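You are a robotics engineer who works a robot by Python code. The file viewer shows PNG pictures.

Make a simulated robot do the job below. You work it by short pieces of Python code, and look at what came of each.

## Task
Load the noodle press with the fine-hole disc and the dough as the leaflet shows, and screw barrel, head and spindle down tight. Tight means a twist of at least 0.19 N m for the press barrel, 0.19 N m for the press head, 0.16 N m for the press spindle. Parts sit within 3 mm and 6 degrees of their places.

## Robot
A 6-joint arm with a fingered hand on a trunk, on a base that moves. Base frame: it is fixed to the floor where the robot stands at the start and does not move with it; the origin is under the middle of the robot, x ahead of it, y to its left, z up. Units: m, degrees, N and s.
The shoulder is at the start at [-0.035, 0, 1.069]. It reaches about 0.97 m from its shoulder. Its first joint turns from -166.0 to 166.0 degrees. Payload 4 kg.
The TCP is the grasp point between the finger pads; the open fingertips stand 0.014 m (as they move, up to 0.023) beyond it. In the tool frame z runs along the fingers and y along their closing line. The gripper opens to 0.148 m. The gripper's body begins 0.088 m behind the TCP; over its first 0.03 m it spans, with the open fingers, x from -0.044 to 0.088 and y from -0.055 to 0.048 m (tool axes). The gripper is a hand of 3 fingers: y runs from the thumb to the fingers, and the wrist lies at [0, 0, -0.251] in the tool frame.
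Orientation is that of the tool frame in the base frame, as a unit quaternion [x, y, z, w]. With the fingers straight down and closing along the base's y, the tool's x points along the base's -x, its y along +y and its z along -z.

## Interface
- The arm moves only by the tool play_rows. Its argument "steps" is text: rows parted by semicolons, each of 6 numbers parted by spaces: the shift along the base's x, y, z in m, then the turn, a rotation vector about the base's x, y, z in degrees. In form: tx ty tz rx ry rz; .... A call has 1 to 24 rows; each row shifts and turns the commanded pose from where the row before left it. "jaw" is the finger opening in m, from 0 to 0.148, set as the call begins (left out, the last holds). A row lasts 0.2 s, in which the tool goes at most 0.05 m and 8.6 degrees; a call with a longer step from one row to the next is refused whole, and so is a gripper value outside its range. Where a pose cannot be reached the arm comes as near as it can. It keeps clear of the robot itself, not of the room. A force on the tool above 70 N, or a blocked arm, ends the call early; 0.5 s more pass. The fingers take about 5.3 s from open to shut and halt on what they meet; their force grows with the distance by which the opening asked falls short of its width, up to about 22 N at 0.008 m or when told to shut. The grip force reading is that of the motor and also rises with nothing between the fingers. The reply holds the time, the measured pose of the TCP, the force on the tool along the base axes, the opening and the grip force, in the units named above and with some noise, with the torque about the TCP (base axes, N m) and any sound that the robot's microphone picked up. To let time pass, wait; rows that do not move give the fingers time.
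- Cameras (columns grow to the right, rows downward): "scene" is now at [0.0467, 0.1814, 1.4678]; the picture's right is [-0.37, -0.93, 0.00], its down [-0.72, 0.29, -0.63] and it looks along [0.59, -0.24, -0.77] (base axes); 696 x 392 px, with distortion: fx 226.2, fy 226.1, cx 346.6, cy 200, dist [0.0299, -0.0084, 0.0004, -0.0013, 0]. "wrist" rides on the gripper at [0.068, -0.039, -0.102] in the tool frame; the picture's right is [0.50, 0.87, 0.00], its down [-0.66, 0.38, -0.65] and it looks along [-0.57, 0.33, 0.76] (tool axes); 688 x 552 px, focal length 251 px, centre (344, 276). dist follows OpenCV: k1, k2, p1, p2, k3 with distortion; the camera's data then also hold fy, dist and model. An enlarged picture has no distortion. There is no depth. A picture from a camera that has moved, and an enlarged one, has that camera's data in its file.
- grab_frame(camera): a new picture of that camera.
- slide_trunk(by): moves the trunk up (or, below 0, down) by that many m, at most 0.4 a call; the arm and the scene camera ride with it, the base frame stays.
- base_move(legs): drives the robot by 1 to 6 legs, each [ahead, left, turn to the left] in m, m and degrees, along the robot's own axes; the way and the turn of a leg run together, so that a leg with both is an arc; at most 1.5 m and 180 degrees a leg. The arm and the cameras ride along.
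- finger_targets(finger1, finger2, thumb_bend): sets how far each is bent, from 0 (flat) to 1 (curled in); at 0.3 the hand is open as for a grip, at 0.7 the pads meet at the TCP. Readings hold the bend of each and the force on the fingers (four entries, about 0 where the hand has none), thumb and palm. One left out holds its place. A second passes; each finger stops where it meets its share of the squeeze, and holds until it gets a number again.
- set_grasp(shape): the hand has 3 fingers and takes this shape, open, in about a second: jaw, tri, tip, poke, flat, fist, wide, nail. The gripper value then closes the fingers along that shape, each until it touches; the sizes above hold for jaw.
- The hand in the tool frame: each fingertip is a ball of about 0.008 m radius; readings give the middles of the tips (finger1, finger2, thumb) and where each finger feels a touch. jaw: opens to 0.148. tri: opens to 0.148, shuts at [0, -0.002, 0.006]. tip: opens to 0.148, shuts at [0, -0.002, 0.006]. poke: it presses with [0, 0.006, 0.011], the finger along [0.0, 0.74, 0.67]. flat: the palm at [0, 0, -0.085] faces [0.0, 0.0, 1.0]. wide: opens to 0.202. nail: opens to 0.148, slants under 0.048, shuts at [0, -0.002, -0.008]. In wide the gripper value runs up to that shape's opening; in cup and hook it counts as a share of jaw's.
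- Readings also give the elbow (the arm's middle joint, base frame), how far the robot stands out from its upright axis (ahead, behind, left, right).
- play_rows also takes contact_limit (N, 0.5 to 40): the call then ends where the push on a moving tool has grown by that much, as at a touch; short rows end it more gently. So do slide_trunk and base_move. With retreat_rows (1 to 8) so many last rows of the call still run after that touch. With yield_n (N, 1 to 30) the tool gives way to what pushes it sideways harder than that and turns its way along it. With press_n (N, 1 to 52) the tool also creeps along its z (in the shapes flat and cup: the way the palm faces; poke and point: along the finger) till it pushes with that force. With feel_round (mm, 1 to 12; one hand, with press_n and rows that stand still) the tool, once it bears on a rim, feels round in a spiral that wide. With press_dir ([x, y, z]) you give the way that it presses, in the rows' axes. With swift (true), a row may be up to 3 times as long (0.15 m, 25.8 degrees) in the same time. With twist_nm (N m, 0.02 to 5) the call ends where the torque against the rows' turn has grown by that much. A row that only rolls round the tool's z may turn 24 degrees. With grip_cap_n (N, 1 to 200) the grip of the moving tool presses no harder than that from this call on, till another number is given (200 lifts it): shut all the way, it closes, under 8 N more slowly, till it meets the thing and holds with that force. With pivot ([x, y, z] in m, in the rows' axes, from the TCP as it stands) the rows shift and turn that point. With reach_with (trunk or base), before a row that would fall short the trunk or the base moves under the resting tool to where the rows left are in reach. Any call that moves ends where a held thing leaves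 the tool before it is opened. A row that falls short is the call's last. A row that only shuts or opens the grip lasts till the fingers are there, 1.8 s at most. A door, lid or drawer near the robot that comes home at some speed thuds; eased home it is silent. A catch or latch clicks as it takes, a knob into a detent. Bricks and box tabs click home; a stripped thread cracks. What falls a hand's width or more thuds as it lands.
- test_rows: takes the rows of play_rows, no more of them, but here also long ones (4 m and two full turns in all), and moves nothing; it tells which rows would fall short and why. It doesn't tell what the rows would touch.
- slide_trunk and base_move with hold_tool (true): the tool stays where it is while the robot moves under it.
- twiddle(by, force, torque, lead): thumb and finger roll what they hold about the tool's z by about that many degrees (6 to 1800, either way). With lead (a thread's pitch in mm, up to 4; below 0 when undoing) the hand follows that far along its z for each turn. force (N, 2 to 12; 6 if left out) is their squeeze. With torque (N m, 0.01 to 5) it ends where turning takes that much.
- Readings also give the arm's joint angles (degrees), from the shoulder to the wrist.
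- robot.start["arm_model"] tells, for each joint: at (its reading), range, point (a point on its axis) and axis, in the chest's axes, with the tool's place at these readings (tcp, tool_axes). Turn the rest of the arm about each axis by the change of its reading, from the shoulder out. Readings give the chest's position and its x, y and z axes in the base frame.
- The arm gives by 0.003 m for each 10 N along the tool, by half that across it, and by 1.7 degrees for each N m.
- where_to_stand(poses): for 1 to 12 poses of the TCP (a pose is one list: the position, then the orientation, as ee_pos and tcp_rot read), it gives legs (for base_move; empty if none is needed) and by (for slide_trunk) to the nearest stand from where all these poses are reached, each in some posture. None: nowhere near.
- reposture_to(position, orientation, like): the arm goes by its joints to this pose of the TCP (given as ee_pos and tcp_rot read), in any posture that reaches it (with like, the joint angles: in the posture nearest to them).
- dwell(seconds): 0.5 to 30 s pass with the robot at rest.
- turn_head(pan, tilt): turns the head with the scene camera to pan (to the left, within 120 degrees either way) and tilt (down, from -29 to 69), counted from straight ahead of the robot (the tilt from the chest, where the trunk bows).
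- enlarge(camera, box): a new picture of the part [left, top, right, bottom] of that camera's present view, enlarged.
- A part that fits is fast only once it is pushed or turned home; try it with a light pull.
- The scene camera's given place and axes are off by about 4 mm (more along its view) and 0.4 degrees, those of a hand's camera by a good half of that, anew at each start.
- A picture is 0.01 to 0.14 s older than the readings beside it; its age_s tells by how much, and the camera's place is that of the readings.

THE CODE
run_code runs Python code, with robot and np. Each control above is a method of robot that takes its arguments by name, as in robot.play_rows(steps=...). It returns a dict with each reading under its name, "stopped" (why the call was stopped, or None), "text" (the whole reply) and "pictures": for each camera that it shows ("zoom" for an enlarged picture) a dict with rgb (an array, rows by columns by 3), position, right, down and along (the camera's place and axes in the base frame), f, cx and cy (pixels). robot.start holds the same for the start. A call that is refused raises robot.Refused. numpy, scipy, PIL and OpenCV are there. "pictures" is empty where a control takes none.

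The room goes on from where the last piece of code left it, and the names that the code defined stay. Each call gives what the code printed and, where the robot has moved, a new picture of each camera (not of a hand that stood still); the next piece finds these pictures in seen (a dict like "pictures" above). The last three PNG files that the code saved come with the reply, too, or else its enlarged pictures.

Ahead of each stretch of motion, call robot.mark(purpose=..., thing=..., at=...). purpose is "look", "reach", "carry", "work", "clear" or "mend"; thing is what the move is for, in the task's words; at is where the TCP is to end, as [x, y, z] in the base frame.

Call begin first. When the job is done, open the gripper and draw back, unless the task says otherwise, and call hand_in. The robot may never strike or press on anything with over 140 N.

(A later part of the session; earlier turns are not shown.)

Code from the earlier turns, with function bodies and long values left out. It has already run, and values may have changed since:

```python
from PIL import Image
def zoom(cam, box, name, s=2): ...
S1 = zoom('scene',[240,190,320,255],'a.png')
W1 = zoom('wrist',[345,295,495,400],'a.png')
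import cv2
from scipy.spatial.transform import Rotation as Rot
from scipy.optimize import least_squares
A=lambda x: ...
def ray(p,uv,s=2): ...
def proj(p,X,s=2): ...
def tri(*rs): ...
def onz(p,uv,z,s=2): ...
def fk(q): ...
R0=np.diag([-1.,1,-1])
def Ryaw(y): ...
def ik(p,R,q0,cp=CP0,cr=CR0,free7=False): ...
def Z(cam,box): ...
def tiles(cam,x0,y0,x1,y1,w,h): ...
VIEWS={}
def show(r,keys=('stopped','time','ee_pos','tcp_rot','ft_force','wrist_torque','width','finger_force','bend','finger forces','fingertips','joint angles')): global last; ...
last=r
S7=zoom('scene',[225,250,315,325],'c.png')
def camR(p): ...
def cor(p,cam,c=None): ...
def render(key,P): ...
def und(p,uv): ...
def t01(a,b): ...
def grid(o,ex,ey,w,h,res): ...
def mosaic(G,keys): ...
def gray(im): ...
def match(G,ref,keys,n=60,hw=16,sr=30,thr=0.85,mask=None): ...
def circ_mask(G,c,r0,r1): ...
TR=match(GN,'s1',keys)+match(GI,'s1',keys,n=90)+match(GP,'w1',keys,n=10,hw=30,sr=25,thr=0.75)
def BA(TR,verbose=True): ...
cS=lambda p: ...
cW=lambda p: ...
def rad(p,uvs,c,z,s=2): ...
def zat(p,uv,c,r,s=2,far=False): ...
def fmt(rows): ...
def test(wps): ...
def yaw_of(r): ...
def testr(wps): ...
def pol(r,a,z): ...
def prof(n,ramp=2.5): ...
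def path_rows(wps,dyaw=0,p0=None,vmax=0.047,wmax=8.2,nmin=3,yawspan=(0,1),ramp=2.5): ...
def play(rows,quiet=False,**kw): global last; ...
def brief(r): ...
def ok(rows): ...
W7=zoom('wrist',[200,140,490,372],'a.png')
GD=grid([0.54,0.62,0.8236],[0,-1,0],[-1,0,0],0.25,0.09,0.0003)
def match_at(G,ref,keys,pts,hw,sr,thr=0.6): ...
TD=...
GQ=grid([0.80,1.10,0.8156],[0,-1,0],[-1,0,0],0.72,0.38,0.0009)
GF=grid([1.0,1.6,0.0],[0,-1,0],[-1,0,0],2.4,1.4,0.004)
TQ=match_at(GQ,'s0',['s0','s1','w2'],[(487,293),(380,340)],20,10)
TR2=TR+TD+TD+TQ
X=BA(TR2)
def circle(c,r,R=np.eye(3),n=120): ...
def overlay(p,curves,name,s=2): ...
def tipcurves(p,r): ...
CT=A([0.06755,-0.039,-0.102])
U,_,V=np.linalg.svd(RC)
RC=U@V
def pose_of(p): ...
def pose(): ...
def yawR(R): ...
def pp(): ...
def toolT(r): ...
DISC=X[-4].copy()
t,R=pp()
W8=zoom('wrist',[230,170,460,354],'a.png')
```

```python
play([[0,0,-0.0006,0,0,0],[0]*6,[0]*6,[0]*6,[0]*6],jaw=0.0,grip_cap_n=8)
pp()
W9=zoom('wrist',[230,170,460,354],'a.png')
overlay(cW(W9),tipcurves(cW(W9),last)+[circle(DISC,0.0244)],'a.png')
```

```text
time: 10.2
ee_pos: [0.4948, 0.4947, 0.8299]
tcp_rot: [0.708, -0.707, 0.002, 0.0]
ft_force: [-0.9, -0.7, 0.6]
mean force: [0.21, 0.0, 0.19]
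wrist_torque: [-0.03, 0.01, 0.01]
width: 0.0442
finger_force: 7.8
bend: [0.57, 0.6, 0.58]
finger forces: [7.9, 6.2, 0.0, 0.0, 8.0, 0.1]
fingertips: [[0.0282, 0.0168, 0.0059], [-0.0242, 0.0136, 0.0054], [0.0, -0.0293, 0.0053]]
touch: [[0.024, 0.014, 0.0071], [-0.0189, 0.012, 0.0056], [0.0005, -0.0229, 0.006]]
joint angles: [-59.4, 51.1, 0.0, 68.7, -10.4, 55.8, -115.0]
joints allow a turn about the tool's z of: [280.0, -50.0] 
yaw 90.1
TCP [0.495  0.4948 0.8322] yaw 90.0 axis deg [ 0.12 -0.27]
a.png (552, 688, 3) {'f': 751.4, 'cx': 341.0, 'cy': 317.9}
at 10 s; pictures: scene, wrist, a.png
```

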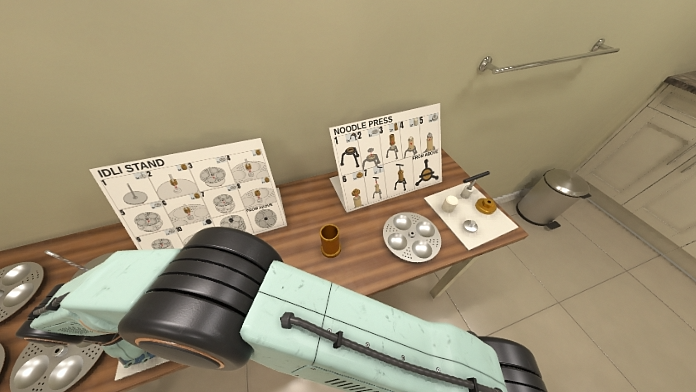

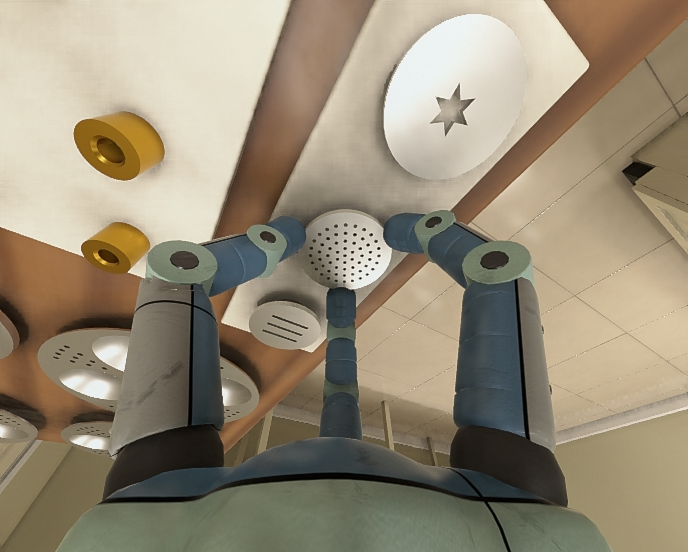

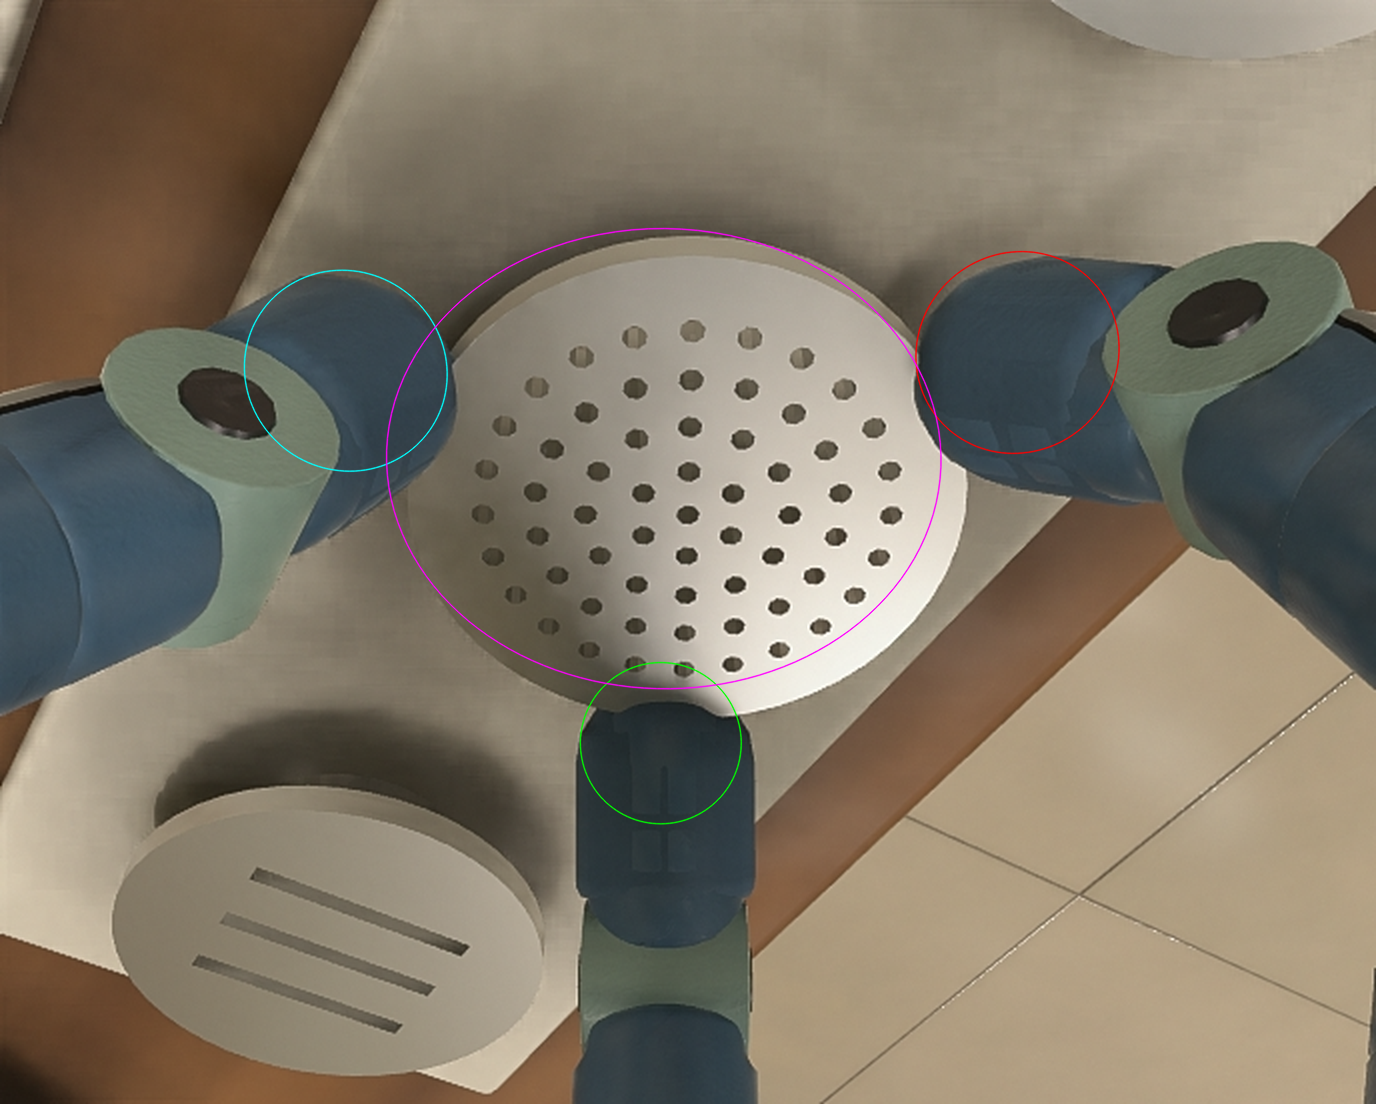

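```python
RING,e=tri(ray(cS(S1),(550,236)),ray(cW(W1),(1072,763)),ray(cS(S7),(597,273)));print(RING,e)
CMD=A([0.4946,0.495,0.8303]);YAW=90.
def go(wps,yaw=None,vmax=0.047,quiet=False,yawspan=(0,1),nmin=3,extra=0,ramp=2.5,**kw):
    global CMD,YAW
    yaw=YAW if yaw is None else yaw
    rows=path_rows(wps,yaw-YAW,p0=CMD,vmax=vmax,yawspan=yawspan,nmin=nmin,ramp=ramp)
    if not ok(rows): raise RuntimeError('short')
    if extra: rows=np.vstack([rows,np.zeros((extra,6))])
    r=play(rows,quiet=quiet,**kw)
    if r['stopped']: sync()
    else: CMD=A(wps[-1]);YAW=yaw
    return r
def sync():
    global CMD,YAW
    t,R=pose();CMD=(t+A(last['ee_pos']))/2;YAW=YAW+((yawR(R)-YAW+180)%360-180)
robot.mark(purpose='carry',thing='fine-hole disc',at=[0.5255,0.252,0.929])
go([[0.4946,0.495,0.865],[0.503,0.425,0.95],[0.523,0.275,0.96],[0.5255,0.252,0.95]],vmax=0.04)
pp()
W10=zoom('wrist',[230,130,460,314],'a.png')
```

```text
[0.525  0.2503 0.9184] [0.0004, 0.0003, 0.0006]
time: 11.5
ee_pos: [0.4989, 0.4674, 0.9203]
tcp_rot: [-0.707, 0.707, -0.002, 0.0]
ft_force: [0.3, -0.5, -0.2]
wrist_torque: [-0.05, -0.04, 0.03]
width: 0.0223
finger_force: 0.1
bend: [0.63, 0.65, 0.65]
finger forces: [0.0, 0.0, 0.0, 0.0, 0.0, 0.0]
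fingertips: [[0.0176, 0.0103, 0.0055], [-0.0158, 0.009, 0.0062], [-0.0004, -0.0182, 0.0065]]
joint angles: [-59.0, 40.3, 0.0, 73.2, -9.7, 61.8, -116.6]
joints allow a turn about the tool's z of: [290.0, -50.0]
stopped in row 4: the held thing left the tool; the commanded pose is now the measured one 
yaw 90.0
TCP [0.499  0.466  0.9214] yaw 89.9 axis deg [ 0.13 -0.14]
a.png (552, 688, 3) {'f': 751.4, 'cx': 341.0, 'cy': 437.5}
at 12 s; pictures: scene, wrist, a.png
```

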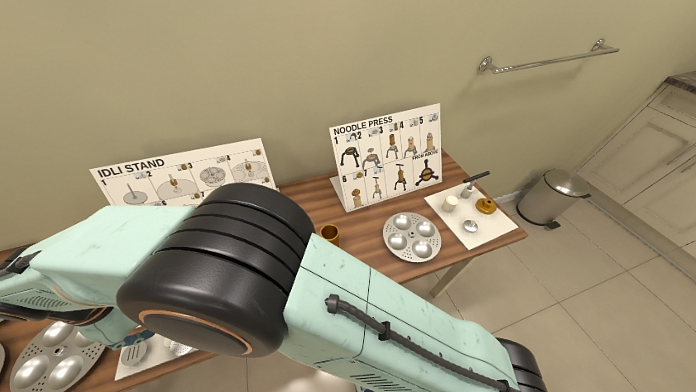

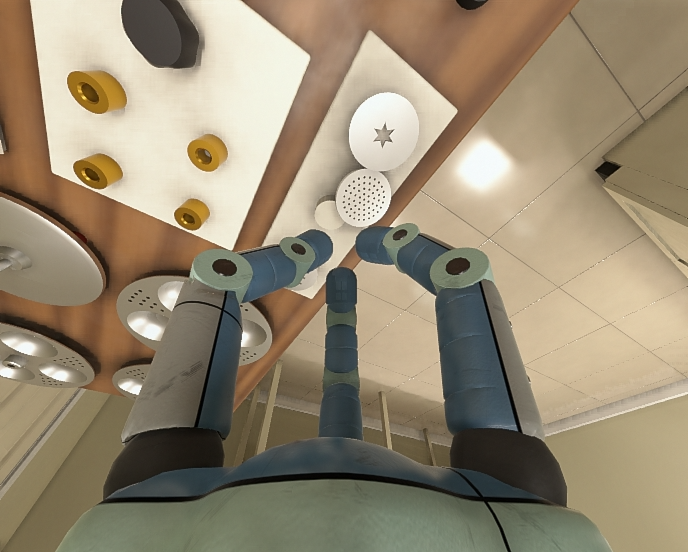

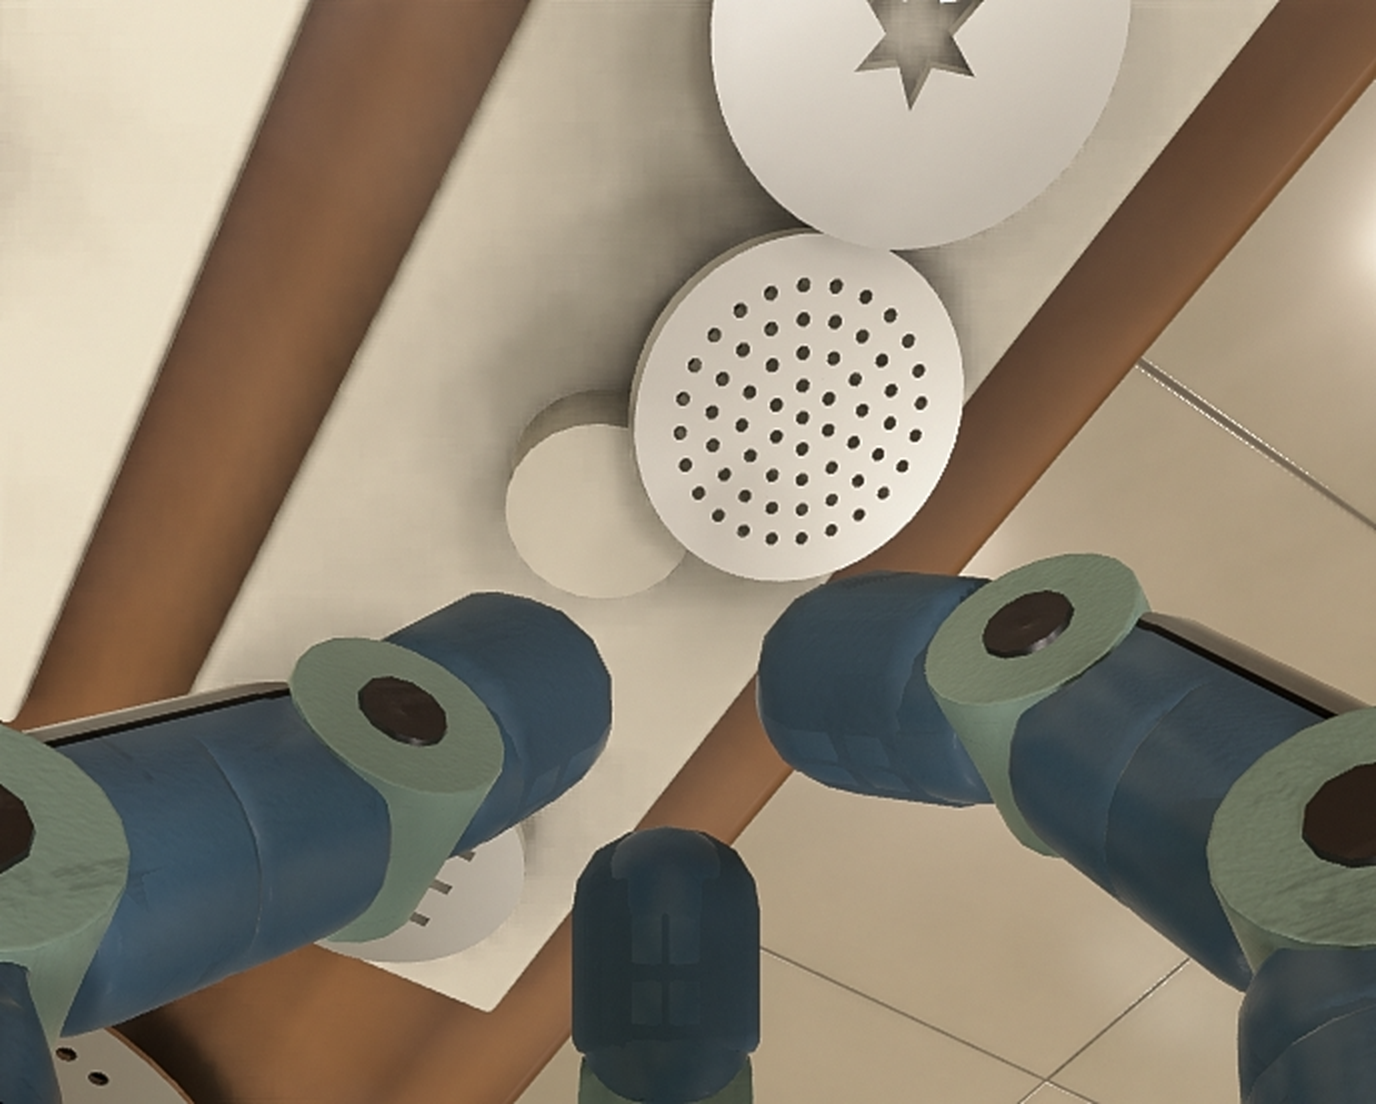

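```python
def holes(p,box=None,amin=15,amax=900,dark=25):
    g=cv2.cvtColor(p['rgb'],cv2.COLOR_RGB2GRAY).astype(np.float32);g=cv2.GaussianBlur(g,(0,0),0.8)
    k=int(2.2*np.sqrt(amax/3.14))|1
    bh=cv2.morphologyEx(g,cv2.MORPH_BLACKHAT,cv2.getStructuringElement(cv2.MORPH_ELLIPSE,(k,k)))
    n,l,st,c=cv2.connectedComponentsWithStats((bh>dark).astype(np.uint8))
    k=(st[:,4]>amin)&(st[:,4]<amax)&(st[:,4]>0.6*st[:,2]*st[:,3])&(st[:,2]<2*st[:,3])&(st[:,3]<2*st[:,2])
    return c[k]
h8=holes(W8,amax=200);P8=A([onz(cW(W8),u,DISC[2],1) for u in h8]);c8=onz(cW(W8),(668,494),DISC[2])
rr=np.linalg.norm(P8-c8,axis=1);print(np.sort(rr[rr<.022]*1000).round(1))
STEP=np.median(rr[(rr>.016)&(rr<.021)])/4;print(STEP)
HM=A([[0,0,0]]+[[k*STEP*np.cos(a),k*STEP*np.sin(a),0] for k in range(1,5) for a in np.arange(6*k)*2*np.pi/(6*k)])
from scipy.spatial import cKDTree
def discpose(p,hs,c_uv,e_uv,z0):
    # c_uv: centre hole; e_uv: outer holes on the six spokes (2x pixels), in turn
    c=onz(p,c_uv,z0);E=[onz(p,u,z0)-c for u in e_uv];a0=np.arctan2(E[0][1],E[0][0])
    M=[[0,0,0]]+[[4*STEP*np.cos(a),4*STEP*np.sin(a),0] for a in [np.round((np.arctan2(e[1],e[0])-a0)/(np.pi/3))*np.pi/3 for e in E]]
    W=lambda x,M:Rot.from_rotvec([x[3],x[4],0]).apply(Rot.from_rotvec([0,0,x[5]]).apply(M))+x[:3]
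    x=least_squares(lambda x:(proj(p,W(x,A(M)))-A([c_uv]+e_uv)).ravel(),np.r_[c,0,0,a0]).x
    for it in range(3):
        d,i=cKDTree(hs).query(proj(p,W(x,HM),1));k=d<(3 if it==0 else 1.2)
        s=least_squares(lambda x:(proj(p,W(x,HM[k]),1)-hs[i[k]]).ravel(),x);x=s.x
    R=Rot.from_rotvec([x[3],x[4],0]).as_matrix()
    print('n',k.sum(),'rms',np.sqrt((s.fun**2).mean()).round(2),'c',x[:3],'normal',R[:,2],'tilt',np.degrees(np.arccos(R[2,2])).round(1))
    return x[:3],R
for Wp,cu,eu in [(W8,(668,494),[(675,311),(856,412),(835,579),(662,648),(495,570),(486,401)]),(W9,(688,515),[(693,331),(875,427),(855,595),(683,669),(516,594),(504,425)])]:
    c,R=discpose(cW(Wp),holes(Wp,amax=200),cu,eu,DISC[2]);t,Rt=pose_of(Wp);print('in tool',Rt.T@(c-t),Rt.T@R[:,2])
cD,RD=discpose(cW(W10),holes(W10,amax=120),(802,417),[(804,285),(908,341),(902,465),(801,538),(698,493),(694,365)],0.818)
print('ped',[onz(cW(W10),u,0.8203) for u in [(506,505),(600,424),(603,598),(684,556)]])
print('board edge',[onz(cW(W10),u,0.8065) for u in [(1278,0),(968,405),(490,1011)]])
print('star',onz(cW(W10),(918,30),0.8234))
S10=zoom('scene',[140,320,210,370],'b.png')
```

```text
[ 0.1  4.4  4.5  4.5  4.5  4.5  4.5  8.9  8.9  8.9  8.9  9.   9.   9.   9.   9.   9.   9.   9.  13.4 13.4 13.4 13.4 13.4 13.4 13.5 13.5 13.5 13.5 13.5 13.5
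 13.5 13.5 13.5 13.5 13.5 13.5 17.8 17.9 17.9 17.9 17.9 17.9 17.9 17.9 17.9 17.9 17.9 18.  18.  18.  18.  18.  18.  18.  18.  18.  18.2 18.2 18.2]
0.004490331847590168
n 60 rms 0.17 c [0.4946 0.4937 0.8235] normal [-0.0018  0.0016  1.    ] tilt 0.1
in tool [ 0.0012 -0.0001  0.0073] [ 0.004   0.0012 -1.    ]
n 56 rms 0.13 c [0.4928 0.494  0.8259] normal [-0.0083 -0.0244  0.9997] tilt 1.5
in tool [0.0008 0.0021 0.0063] [ 0.0291  0.0061 -0.9996]
n 61 rms 0.09 c [0.4767 0.4666 0.819 ] normal [-0.1684 -0.2291  0.9587] tilt 16.5
ped [array([0.5073, 0.4992, 0.8203]), array([0.5012, 0.4813, 0.8203]), array([0.4877, 0.5058, 0.8203]), array([0.4806, 0.4933, 0.8203])]
board edge [array([0.451 , 0.3945, 0.8065]), array([0.4526, 0.4569, 0.8065]), array([0.4589, 0.6101, 0.8065])]
star [0.4922 0.4183 0.8234]
b.png (390, 696, 3) {'f': 1786.3, 'cx': 1669.3, 'cy': -924.1}
at 12 s; pictures: b.png
```

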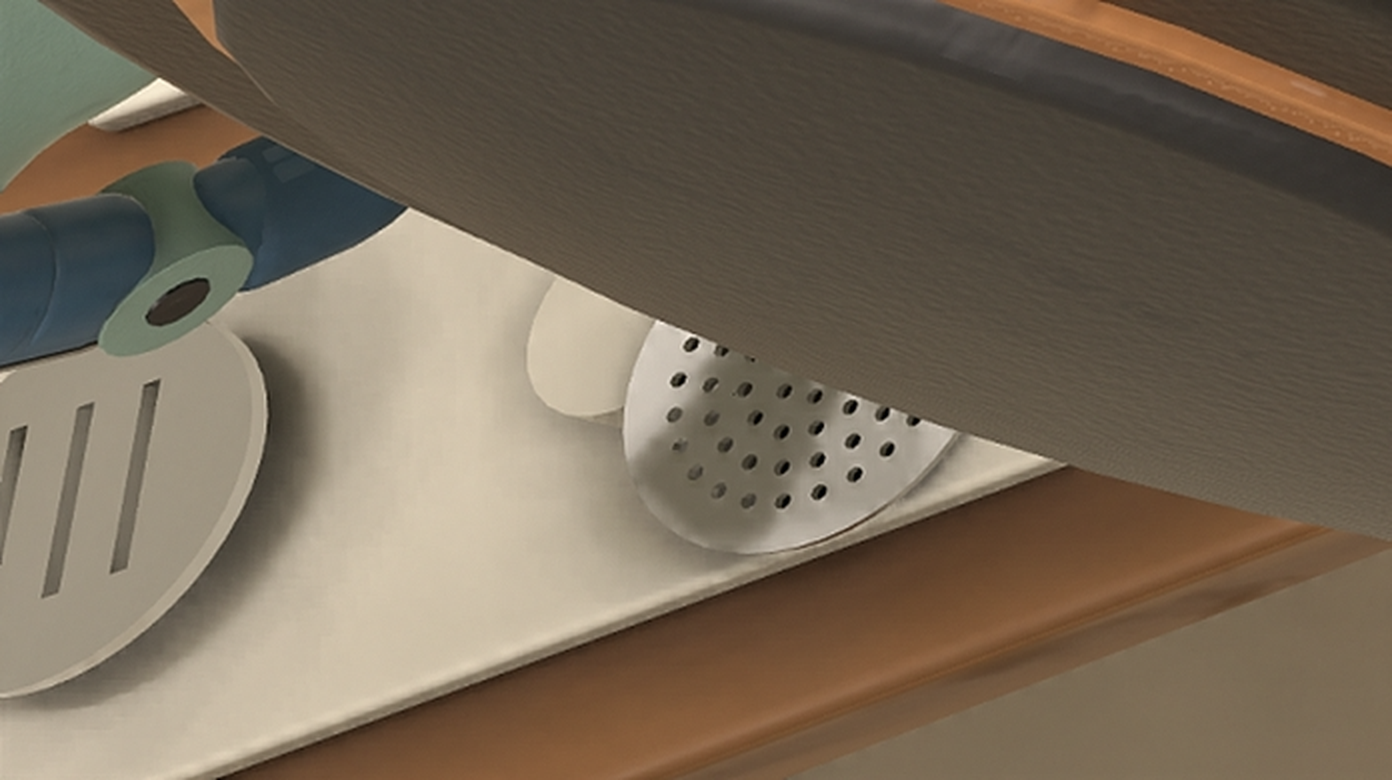

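```python
PED=A([0.4946,0.4937]);uD=A([np.cos(np.radians(236.3)),np.sin(np.radians(236.3))])
p=PED+uD*0.028
robot.mark(purpose='mend',thing='fine-hole disc',at=[p[0],p[1],0.8225])
go([[p[0],p[1],0.86],[p[0],p[1],0.8255]],yaw=86.3,vmax=0.013,jaw=0.060)
pp()
W11=zoom('wrist',[230,150,460,334],'a.png')
overlay(cW(W11),tipcurves(cW(W11),last)+[circle(cD,0.0244,RD),circle([*PED,0.8203],0.014)],'a.png')
```

```text
time: 14.8
ee_pos: [0.4781, 0.4693, 0.8262]
tcp_rot: [-0.686, 0.728, -0.001, -0.001]
ft_force: [0.9, -0.3, 0.1]
wrist_torque: [-0.01, 0.0, 0.0]
width: 0.0583
finger_force: 0.2
bend: [0.54, 0.54, 0.54]
finger forces: [0.1, 0.0, 0.0, 0.0, 0.1, 0.0]
fingertips: [[0.0335, 0.0197, 0.0064], [-0.0337, 0.0188, 0.006], [-0.0005, -0.0382, 0.0057]]
joint angles: [-59.5, 47.0, 0.0, 78.1, -11.2, 50.5, -110.2]
joints allow a turn about the tool's z of: [280.0, -60.0] 
yaw 86.6
TCP [0.4778 0.4683 0.8255] yaw 86.6 axis deg [ 0.15 -0.23]
a.png (552, 688, 3) {'f': 751.4, 'cx': 341.0, 'cy': 377.7}
at 15 s; pictures: scene, wrist, a.png
```

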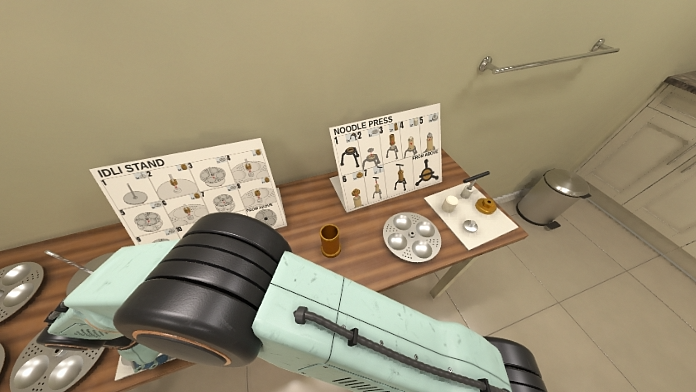

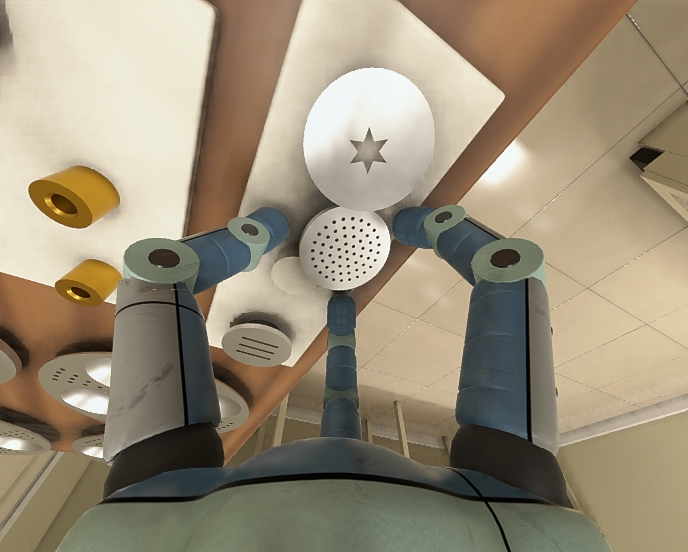

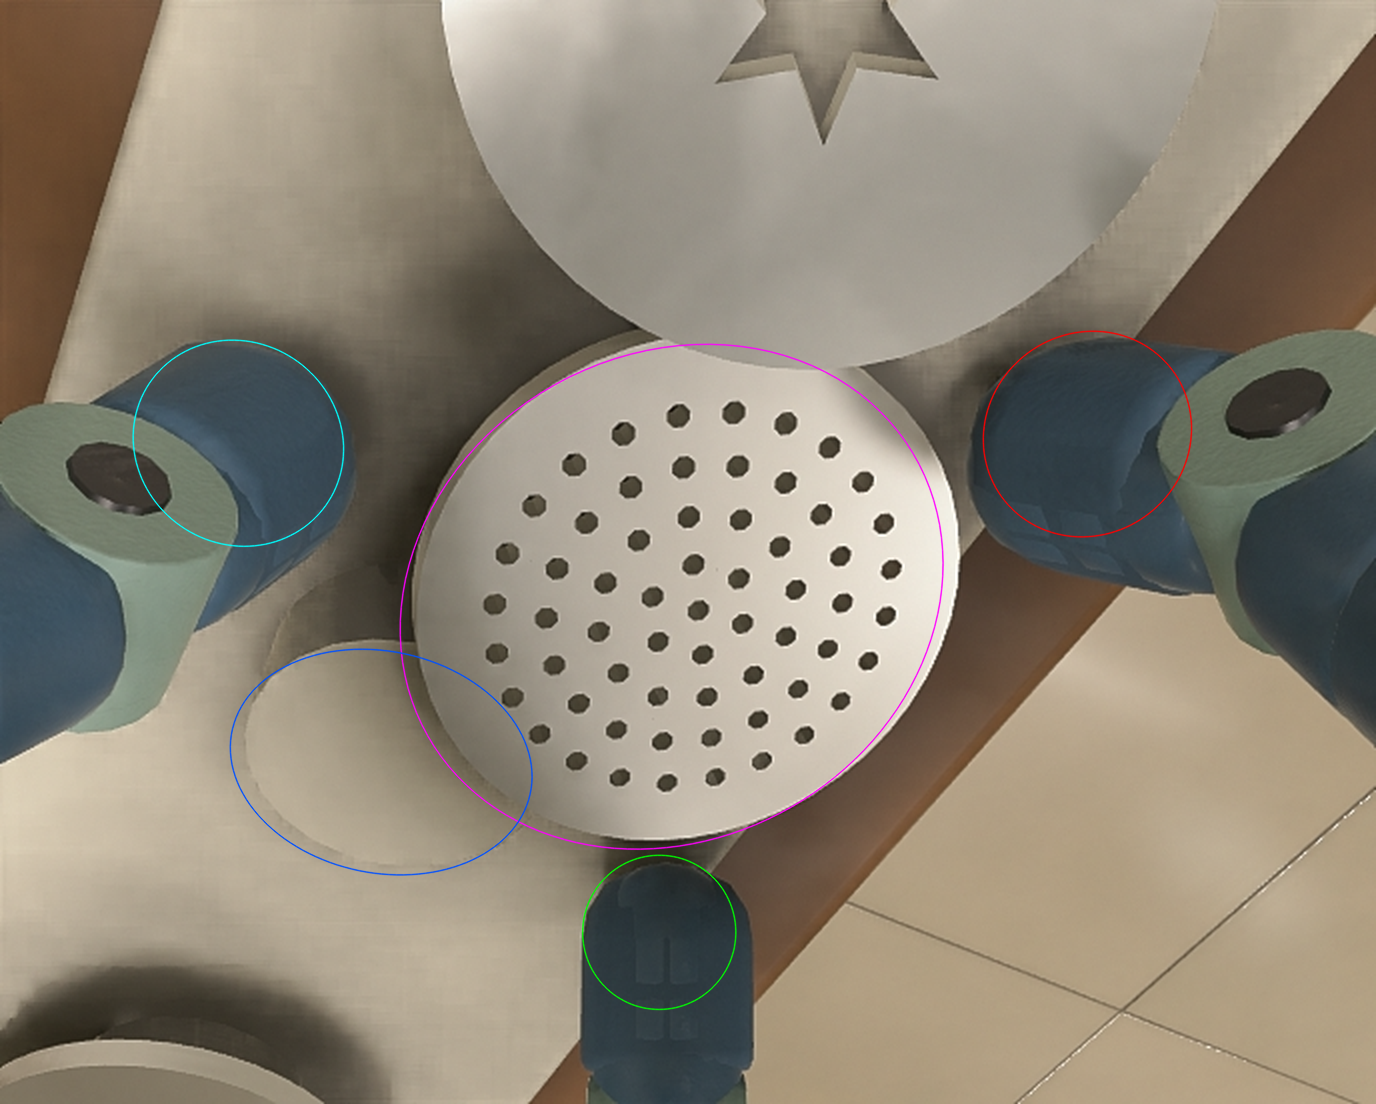

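```python
def discpose2(p,c0,n0,amax=200,dark=25,verbose=True):
    hs=holes(p,amax=amax,dark=dark);tree=cKDTree(hs)
    W=lambda x,M:Rot.from_rotvec([x[3],x[4],0]).apply(Rot.from_rotvec([0,0,x[5]]).apply(M))+x[:3]
    n0=A(n0);rv=np.cross([0,0,1],n0);best=None
    uv0=proj(p,c0,1)
    for h in hs[np.argsort(np.linalg.norm(hs-uv0,axis=1))[:9]]:
        o,d=ray(p,h,1);c=o+d*((A(c0)-o)@n0)/(d@n0)
        for a in np.radians(np.arange(0,60,4)):
            x=np.r_[c,rv[:2],a];sc=np.minimum(tree.query(proj(p,W(x,HM),1))[0],8).mean()
            if best is None or sc<best[0]: best=(sc,x)
    x=best[1]
    for th in (8,5,3,1.5,1.2):
        d,i=tree.query(proj(p,W(x,HM),1));k=d<th
        s=least_squares(lambda x:(proj(p,W(x,HM[k]),1)-hs[i[k]]).ravel(),x);x=s.x
    R=Rot.from_rotvec([x[3],x[4],0]).as_matrix()
    if verbose: print('n',k.sum(),'rms',np.sqrt((s.fun**2).mean()).round(2),'c',x[:3],'normal',R[:,2],'tilt',np.degrees(np.arccos(R[2,2])).round(1))
    return x[:3],R
def disc_look(c0,n0,name='a.png',box=[230,150,460,334]):
    Wp=zoom('wrist',box,name);c,R=discpose2(cW(Wp),c0,n0);t,Rt=pose_of(Wp)
    print('rel TCP',c-t,'in tool',Rt.T@(c-t),Rt.T@R[:,2],'by CMD',CMD+c-t);return Wp,c,R
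_,c,R=disc_look(cD,RD[:,2])
r=play([[0,0,-0.0007,0,0,0]]*8,contact_limit=2.5)
pp();sync()
W12,c,R=disc_look(cD,RD[:,2])
```

```text
a.png (552, 688, 3) {'f': 751.4, 'cx': 341.0, 'cy': 377.7}
n 61 rms 0.07 c [0.4758 0.4655 0.8184] normal [-0.1667 -0.2272  0.9595] tilt 16.4
rel TCP [-0.0021 -0.0029 -0.0071] in tool [0.003  0.0019 0.0071] [ 0.2405  0.1502 -0.959 ] by CMD [0.477  0.4675 0.8184]
time: 16.8
ee_pos: [0.478, 0.4708, 0.8251]
tcp_rot: [-0.686, 0.728, -0.001, -0.001]
ft_force: [-0.5, -0.5, 0.4]
wrist_torque: [0.01, 0.01, 0.01]
width: 0.0591
finger_force: 0.2
bend: [0.54, 0.54, 0.54]
finger forces: [0.0, 0.5, 0.1, 0.0, 0.0, 0.0]
fingertips: [[0.0335, 0.0197, 0.0064], [-0.0337, 0.0188, 0.006], [-0.0005, -0.0382, 0.0057]]
touch: [-, [-0.0326, 0.0199, 0.0147], -]
joint angles: [-59.5, 47.2, 0.0, 78.0, -11.2, 50.3, -110.2]
joints allow a turn about the tool's z of: [280.0, -60.0]
stopped in row 7: the force on the tool changed by as much as was asked; the commanded pose now lies on the row's line, as far along as the tool got 
yaw 86.6
TCP [0.4797 0.4696 0.824 ] yaw 86.5 axis deg [ 0.15 -0.18]
a.png (552, 688, 3) {'f': 751.4, 'cx': 341.0, 'cy': 377.7}
n 61 rms 0.09 c [0.4777 0.4665 0.8187] normal [-0.1676 -0.2275  0.9593] tilt 16.4
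rel TCP [-0.002  -0.003  -0.0053] in tool [0.0031 0.0018 0.0053] [ 0.2401  0.1509 -0.959 ] by CMD [0.4769 0.4671 0.8193]
at 17 s; pictures: scene, wrist, a.png
```

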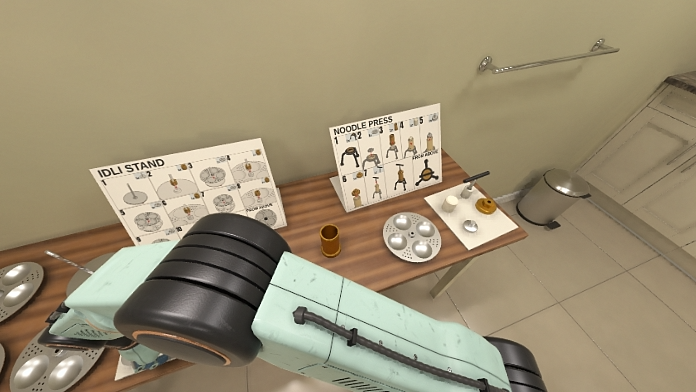

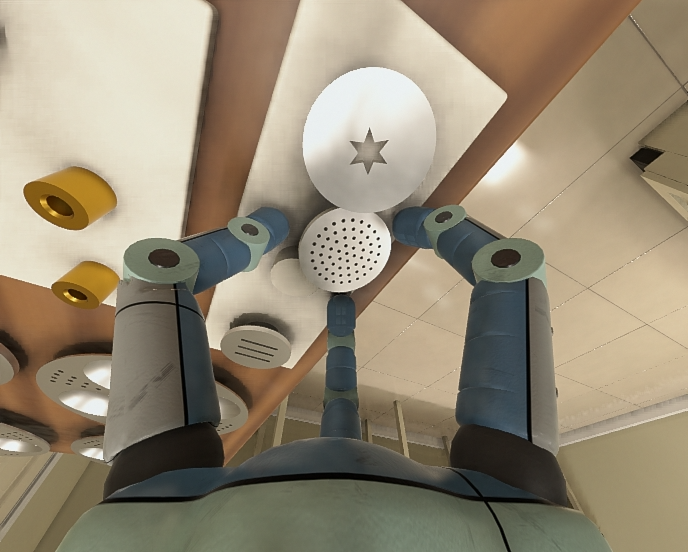

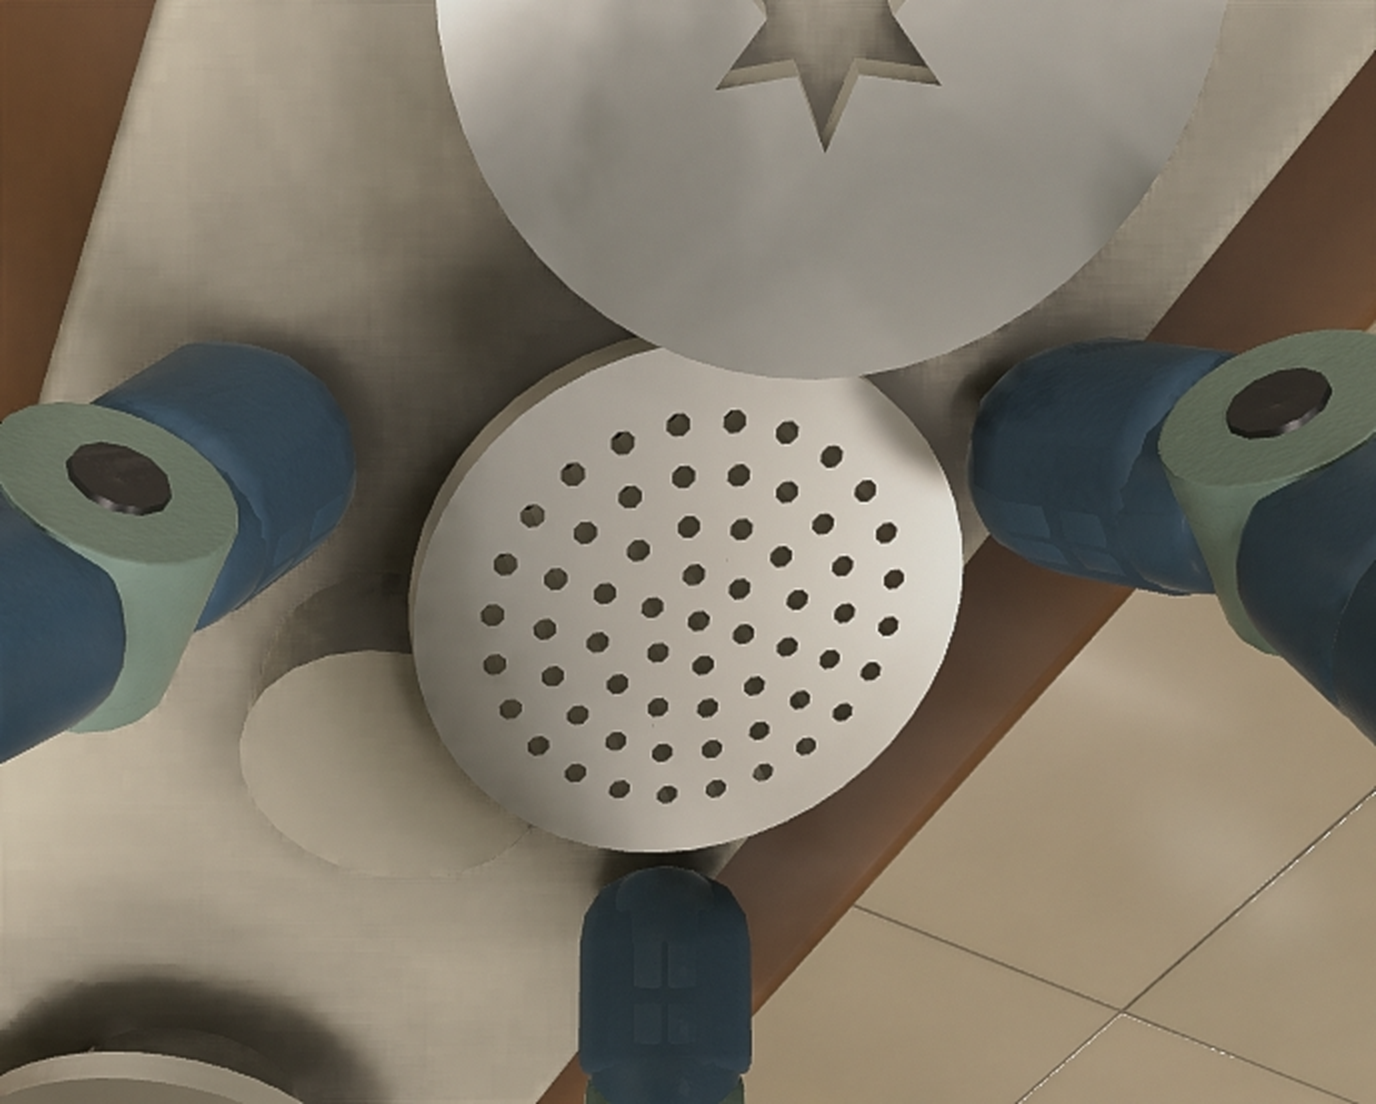

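```python
def fitc(P):
    P=A(P)[:,:2];M=np.c_[2*P,np.ones(len(P))];s=np.linalg.lstsq(M,(P**2).sum(1),rcond=None)[0];r=np.sqrt(s[2]+s[:2]@s[:2])
    return s[:2],r,np.std(np.linalg.norm(P-s[:2],axis=1))
t,Rt=pose_of(W12)
zb=c[2]-0.0069-0.0031
top=[(240,745),(300,666),(375,651),(410,654),(300,843),(420,877),(500,855)]
for H in (0.011,0.012,0.013):
    cc,r_,e=fitc([onz(cW(W12),u,zb+H) for u in top])
    d=np.linalg.norm(cc-(c-0.0033*R[:,2])[:2])
    print(H,cc-t[:2],r_,e,'az',np.degrees(np.arctan2(*(t[:2]-cc)[::-1]))%360,'bottom',[zat(cW(W12),u,cc,r_)-zb for u in [(300,605),(385,574)]],'disc underside at rim',0.0069+(d-r_)*np.tan(np.radians(16.4)))
c8,_=discpose2(cW(W8),DISC,[0,0,1]);print('thick',zat(cW(W8),(670,235),c8,.0244),zat(cW(W8),(670,215),c8,.0244))
```

```text
0.011 [0.0158 0.0243] 0.014009584785478672 9.039617809050825e-05 az 236.98338829425091 bottom [np.float64(-0.000999520694875411), np.float64(-0.000899520694875422)] disc underside at rim 0.012105939801103329
0.012 [0.016  0.0234] 0.013876419346544596 8.95369344427797e-05 az 235.70861406719314 bottom [np.float64(0.00010047930512457892), np.float64(0.0002004793051245679)] disc underside at rim 0.011951979258258857
0.013 [0.0161 0.0225] 0.01374325390760633 8.86776907950925e-05 az 234.3741832032081 bottom [np.float64(0.0012004793051245688), np.float64(0.0013004793051246688)] disc underside at rim 0.011801937200368503
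n 60 rms 0.17 c [0.4946 0.4937 0.8235] normal [-0.0018  0.0016  1.    ] tilt 0.1
thick 0.8234 0.8199
at 17 s; pictures: none, as the robot has not moved
```

```python
tgt=CMD+A([0.016,0.0234,0.0005])
robot.mark(purpose='mend',thing='fine-hole disc',at=tgt.tolist())
rows=path_rows([CMD+A([0.016,0.0234,0])],0,p0=CMD,vmax=0.0045);rows[0,2]=0.0005
r=play(rows,contact_limit=5)
if r['stopped']: sync()
else: CMD=tgt
pp()
n0=A([*(uD*np.sin(.6)),np.cos(.6)])
W13=zoom('wrist',[230,150,460,334],'a.png')
try: W13,c,R=disc_look(A([*(PED+uD*0.0125),0.8258]),n0)
except Exception as ex: print(ex)
```

```text
time: 19.0
ee_pos: [0.4943, 0.494, 0.8241]
tcp_rot: [-0.686, 0.728, -0.002, -0.001]
ft_force: [-0.6, -0.7, 2.7]
wrist_torque: [-0.09, 0.02, -0.02]
width: 0.059
finger_force: 0.1
bend: [0.53, 0.54, 0.54]
finger forces: [2.2, 0.1, 0.0, 0.1, 0.1, 0.1]
fingertips: [[0.0346, 0.0196, 0.0063], [-0.0337, 0.0188, 0.006], [-0.0005, -0.0382, 0.0057]]
touch: [[0.0308, 0.0171, 0.012], -, -]
joint angles: [-59.4, 51.3, 0.0, 69.1, -10.5, 55.1, -111.4]
joints allow a turn about the tool's z of: [280.0, -60.0] 
yaw 86.6
TCP [0.4951 0.4932 0.8242] yaw 86.5 axis deg [ 0.17 -0.26]
a.png (552, 688, 3) {'f': 751.4, 'cx': 341.0, 'cy': 377.7}
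a.png (552, 688, 3) {'f': 751.4, 'cx': 341.0, 'cy': 377.7}
n 55 rms 0.1 c [0.4863 0.4797 0.8221] normal [-0.2863 -0.3721  0.8829] tilt 28.0
rel TCP [-0.0088 -0.0135 -0.0021] in tool [0.014  0.008  0.0022] [ 0.3928  0.2599 -0.8821] by CMD [0.486  0.4801 0.8229]
at 19 s; pictures: scene, wrist, a.png
```

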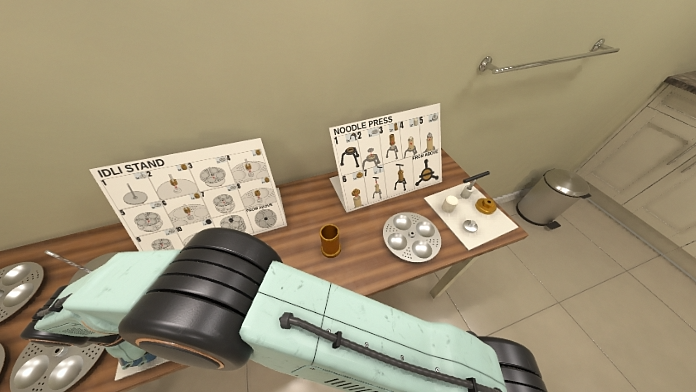

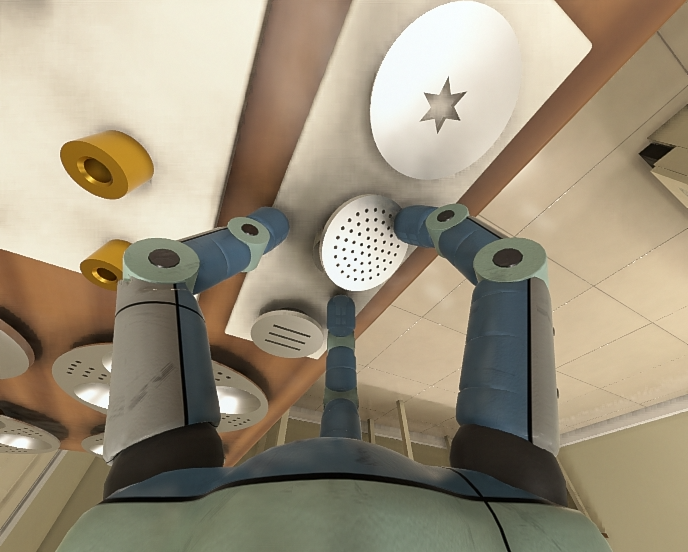

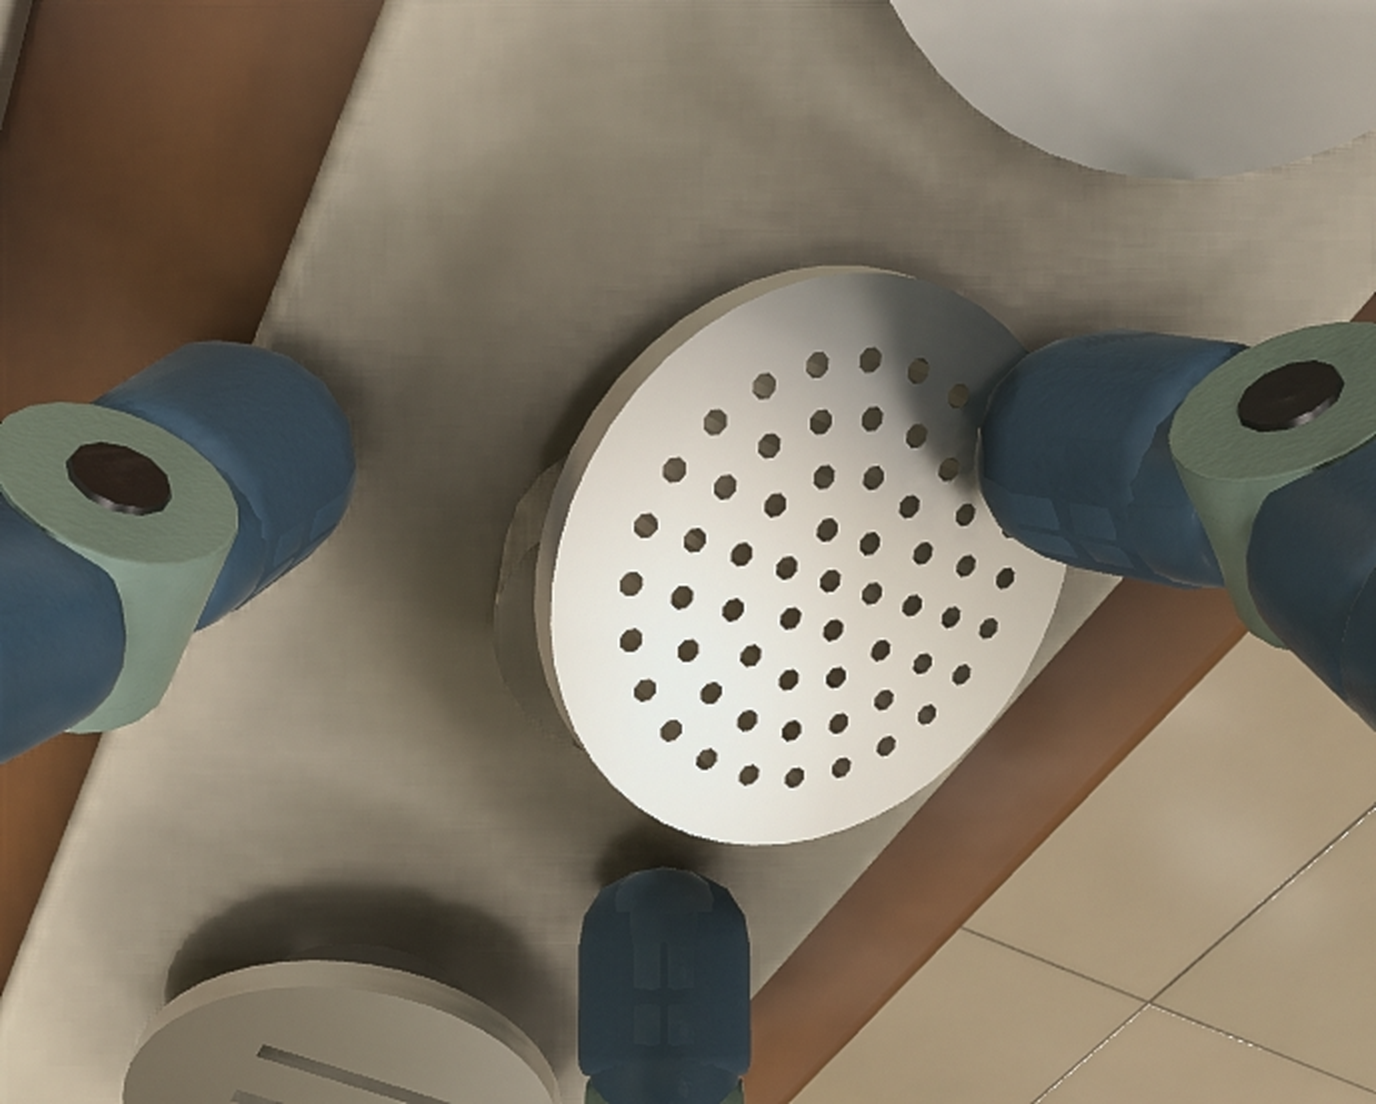

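```python
d=np.r_[-uD*0.004,0]
r=play([[*(d/4),0,0,0]]*4+[[0]*6]*2,contact_limit=4)
if r['stopped']: sync()
else: CMD=CMD+d
W14,c,R=disc_look(A([*(PED+uD*0.014),0.8238]),n0)
```

```text
time: 20.7
ee_pos: [0.4969, 0.4964, 0.8233]
tcp_rot: [-0.686, 0.728, -0.002, -0.001]
ft_force: [0.1, -1.1, 2.2]
mean force: [-0.6, -0.78, 1.67]
wrist_torque: [-0.04, 0.04, -0.01]
width: 0.0585
finger_force: 0.0
bend: [0.54, 0.54, 0.54]
finger forces: [1.9, 0.1, 0.0, 0.0, 0.0, 0.0]
fingertips: [[0.0318, 0.0195, 0.0057], [-0.0337, 0.0188, 0.006], [-0.0005, -0.0382, 0.0057]]
touch: [[0.0285, 0.0169, 0.0108], -, -]
joint angles: [-59.3, 51.9, 0.0, 68.0, -10.4, 55.7, -111.7]
joints allow a turn about the tool's z of: [280.0, -60.0] 
yaw 86.6
a.png (552, 688, 3) {'f': 751.4, 'cx': 341.0, 'cy': 377.7}
n 51 rms 0.1 c [0.4881 0.483  0.8254] normal [-0.3581 -0.4652  0.8095] tilt 35.9
rel TCP [-0.0092 -0.0129  0.0007] in tool [ 0.0134  0.0084 -0.0006] [ 0.4899  0.3263 -0.8084] by CMD [0.4879 0.484  0.8257]
at 21 s; pictures: scene, wrist, a.png
```

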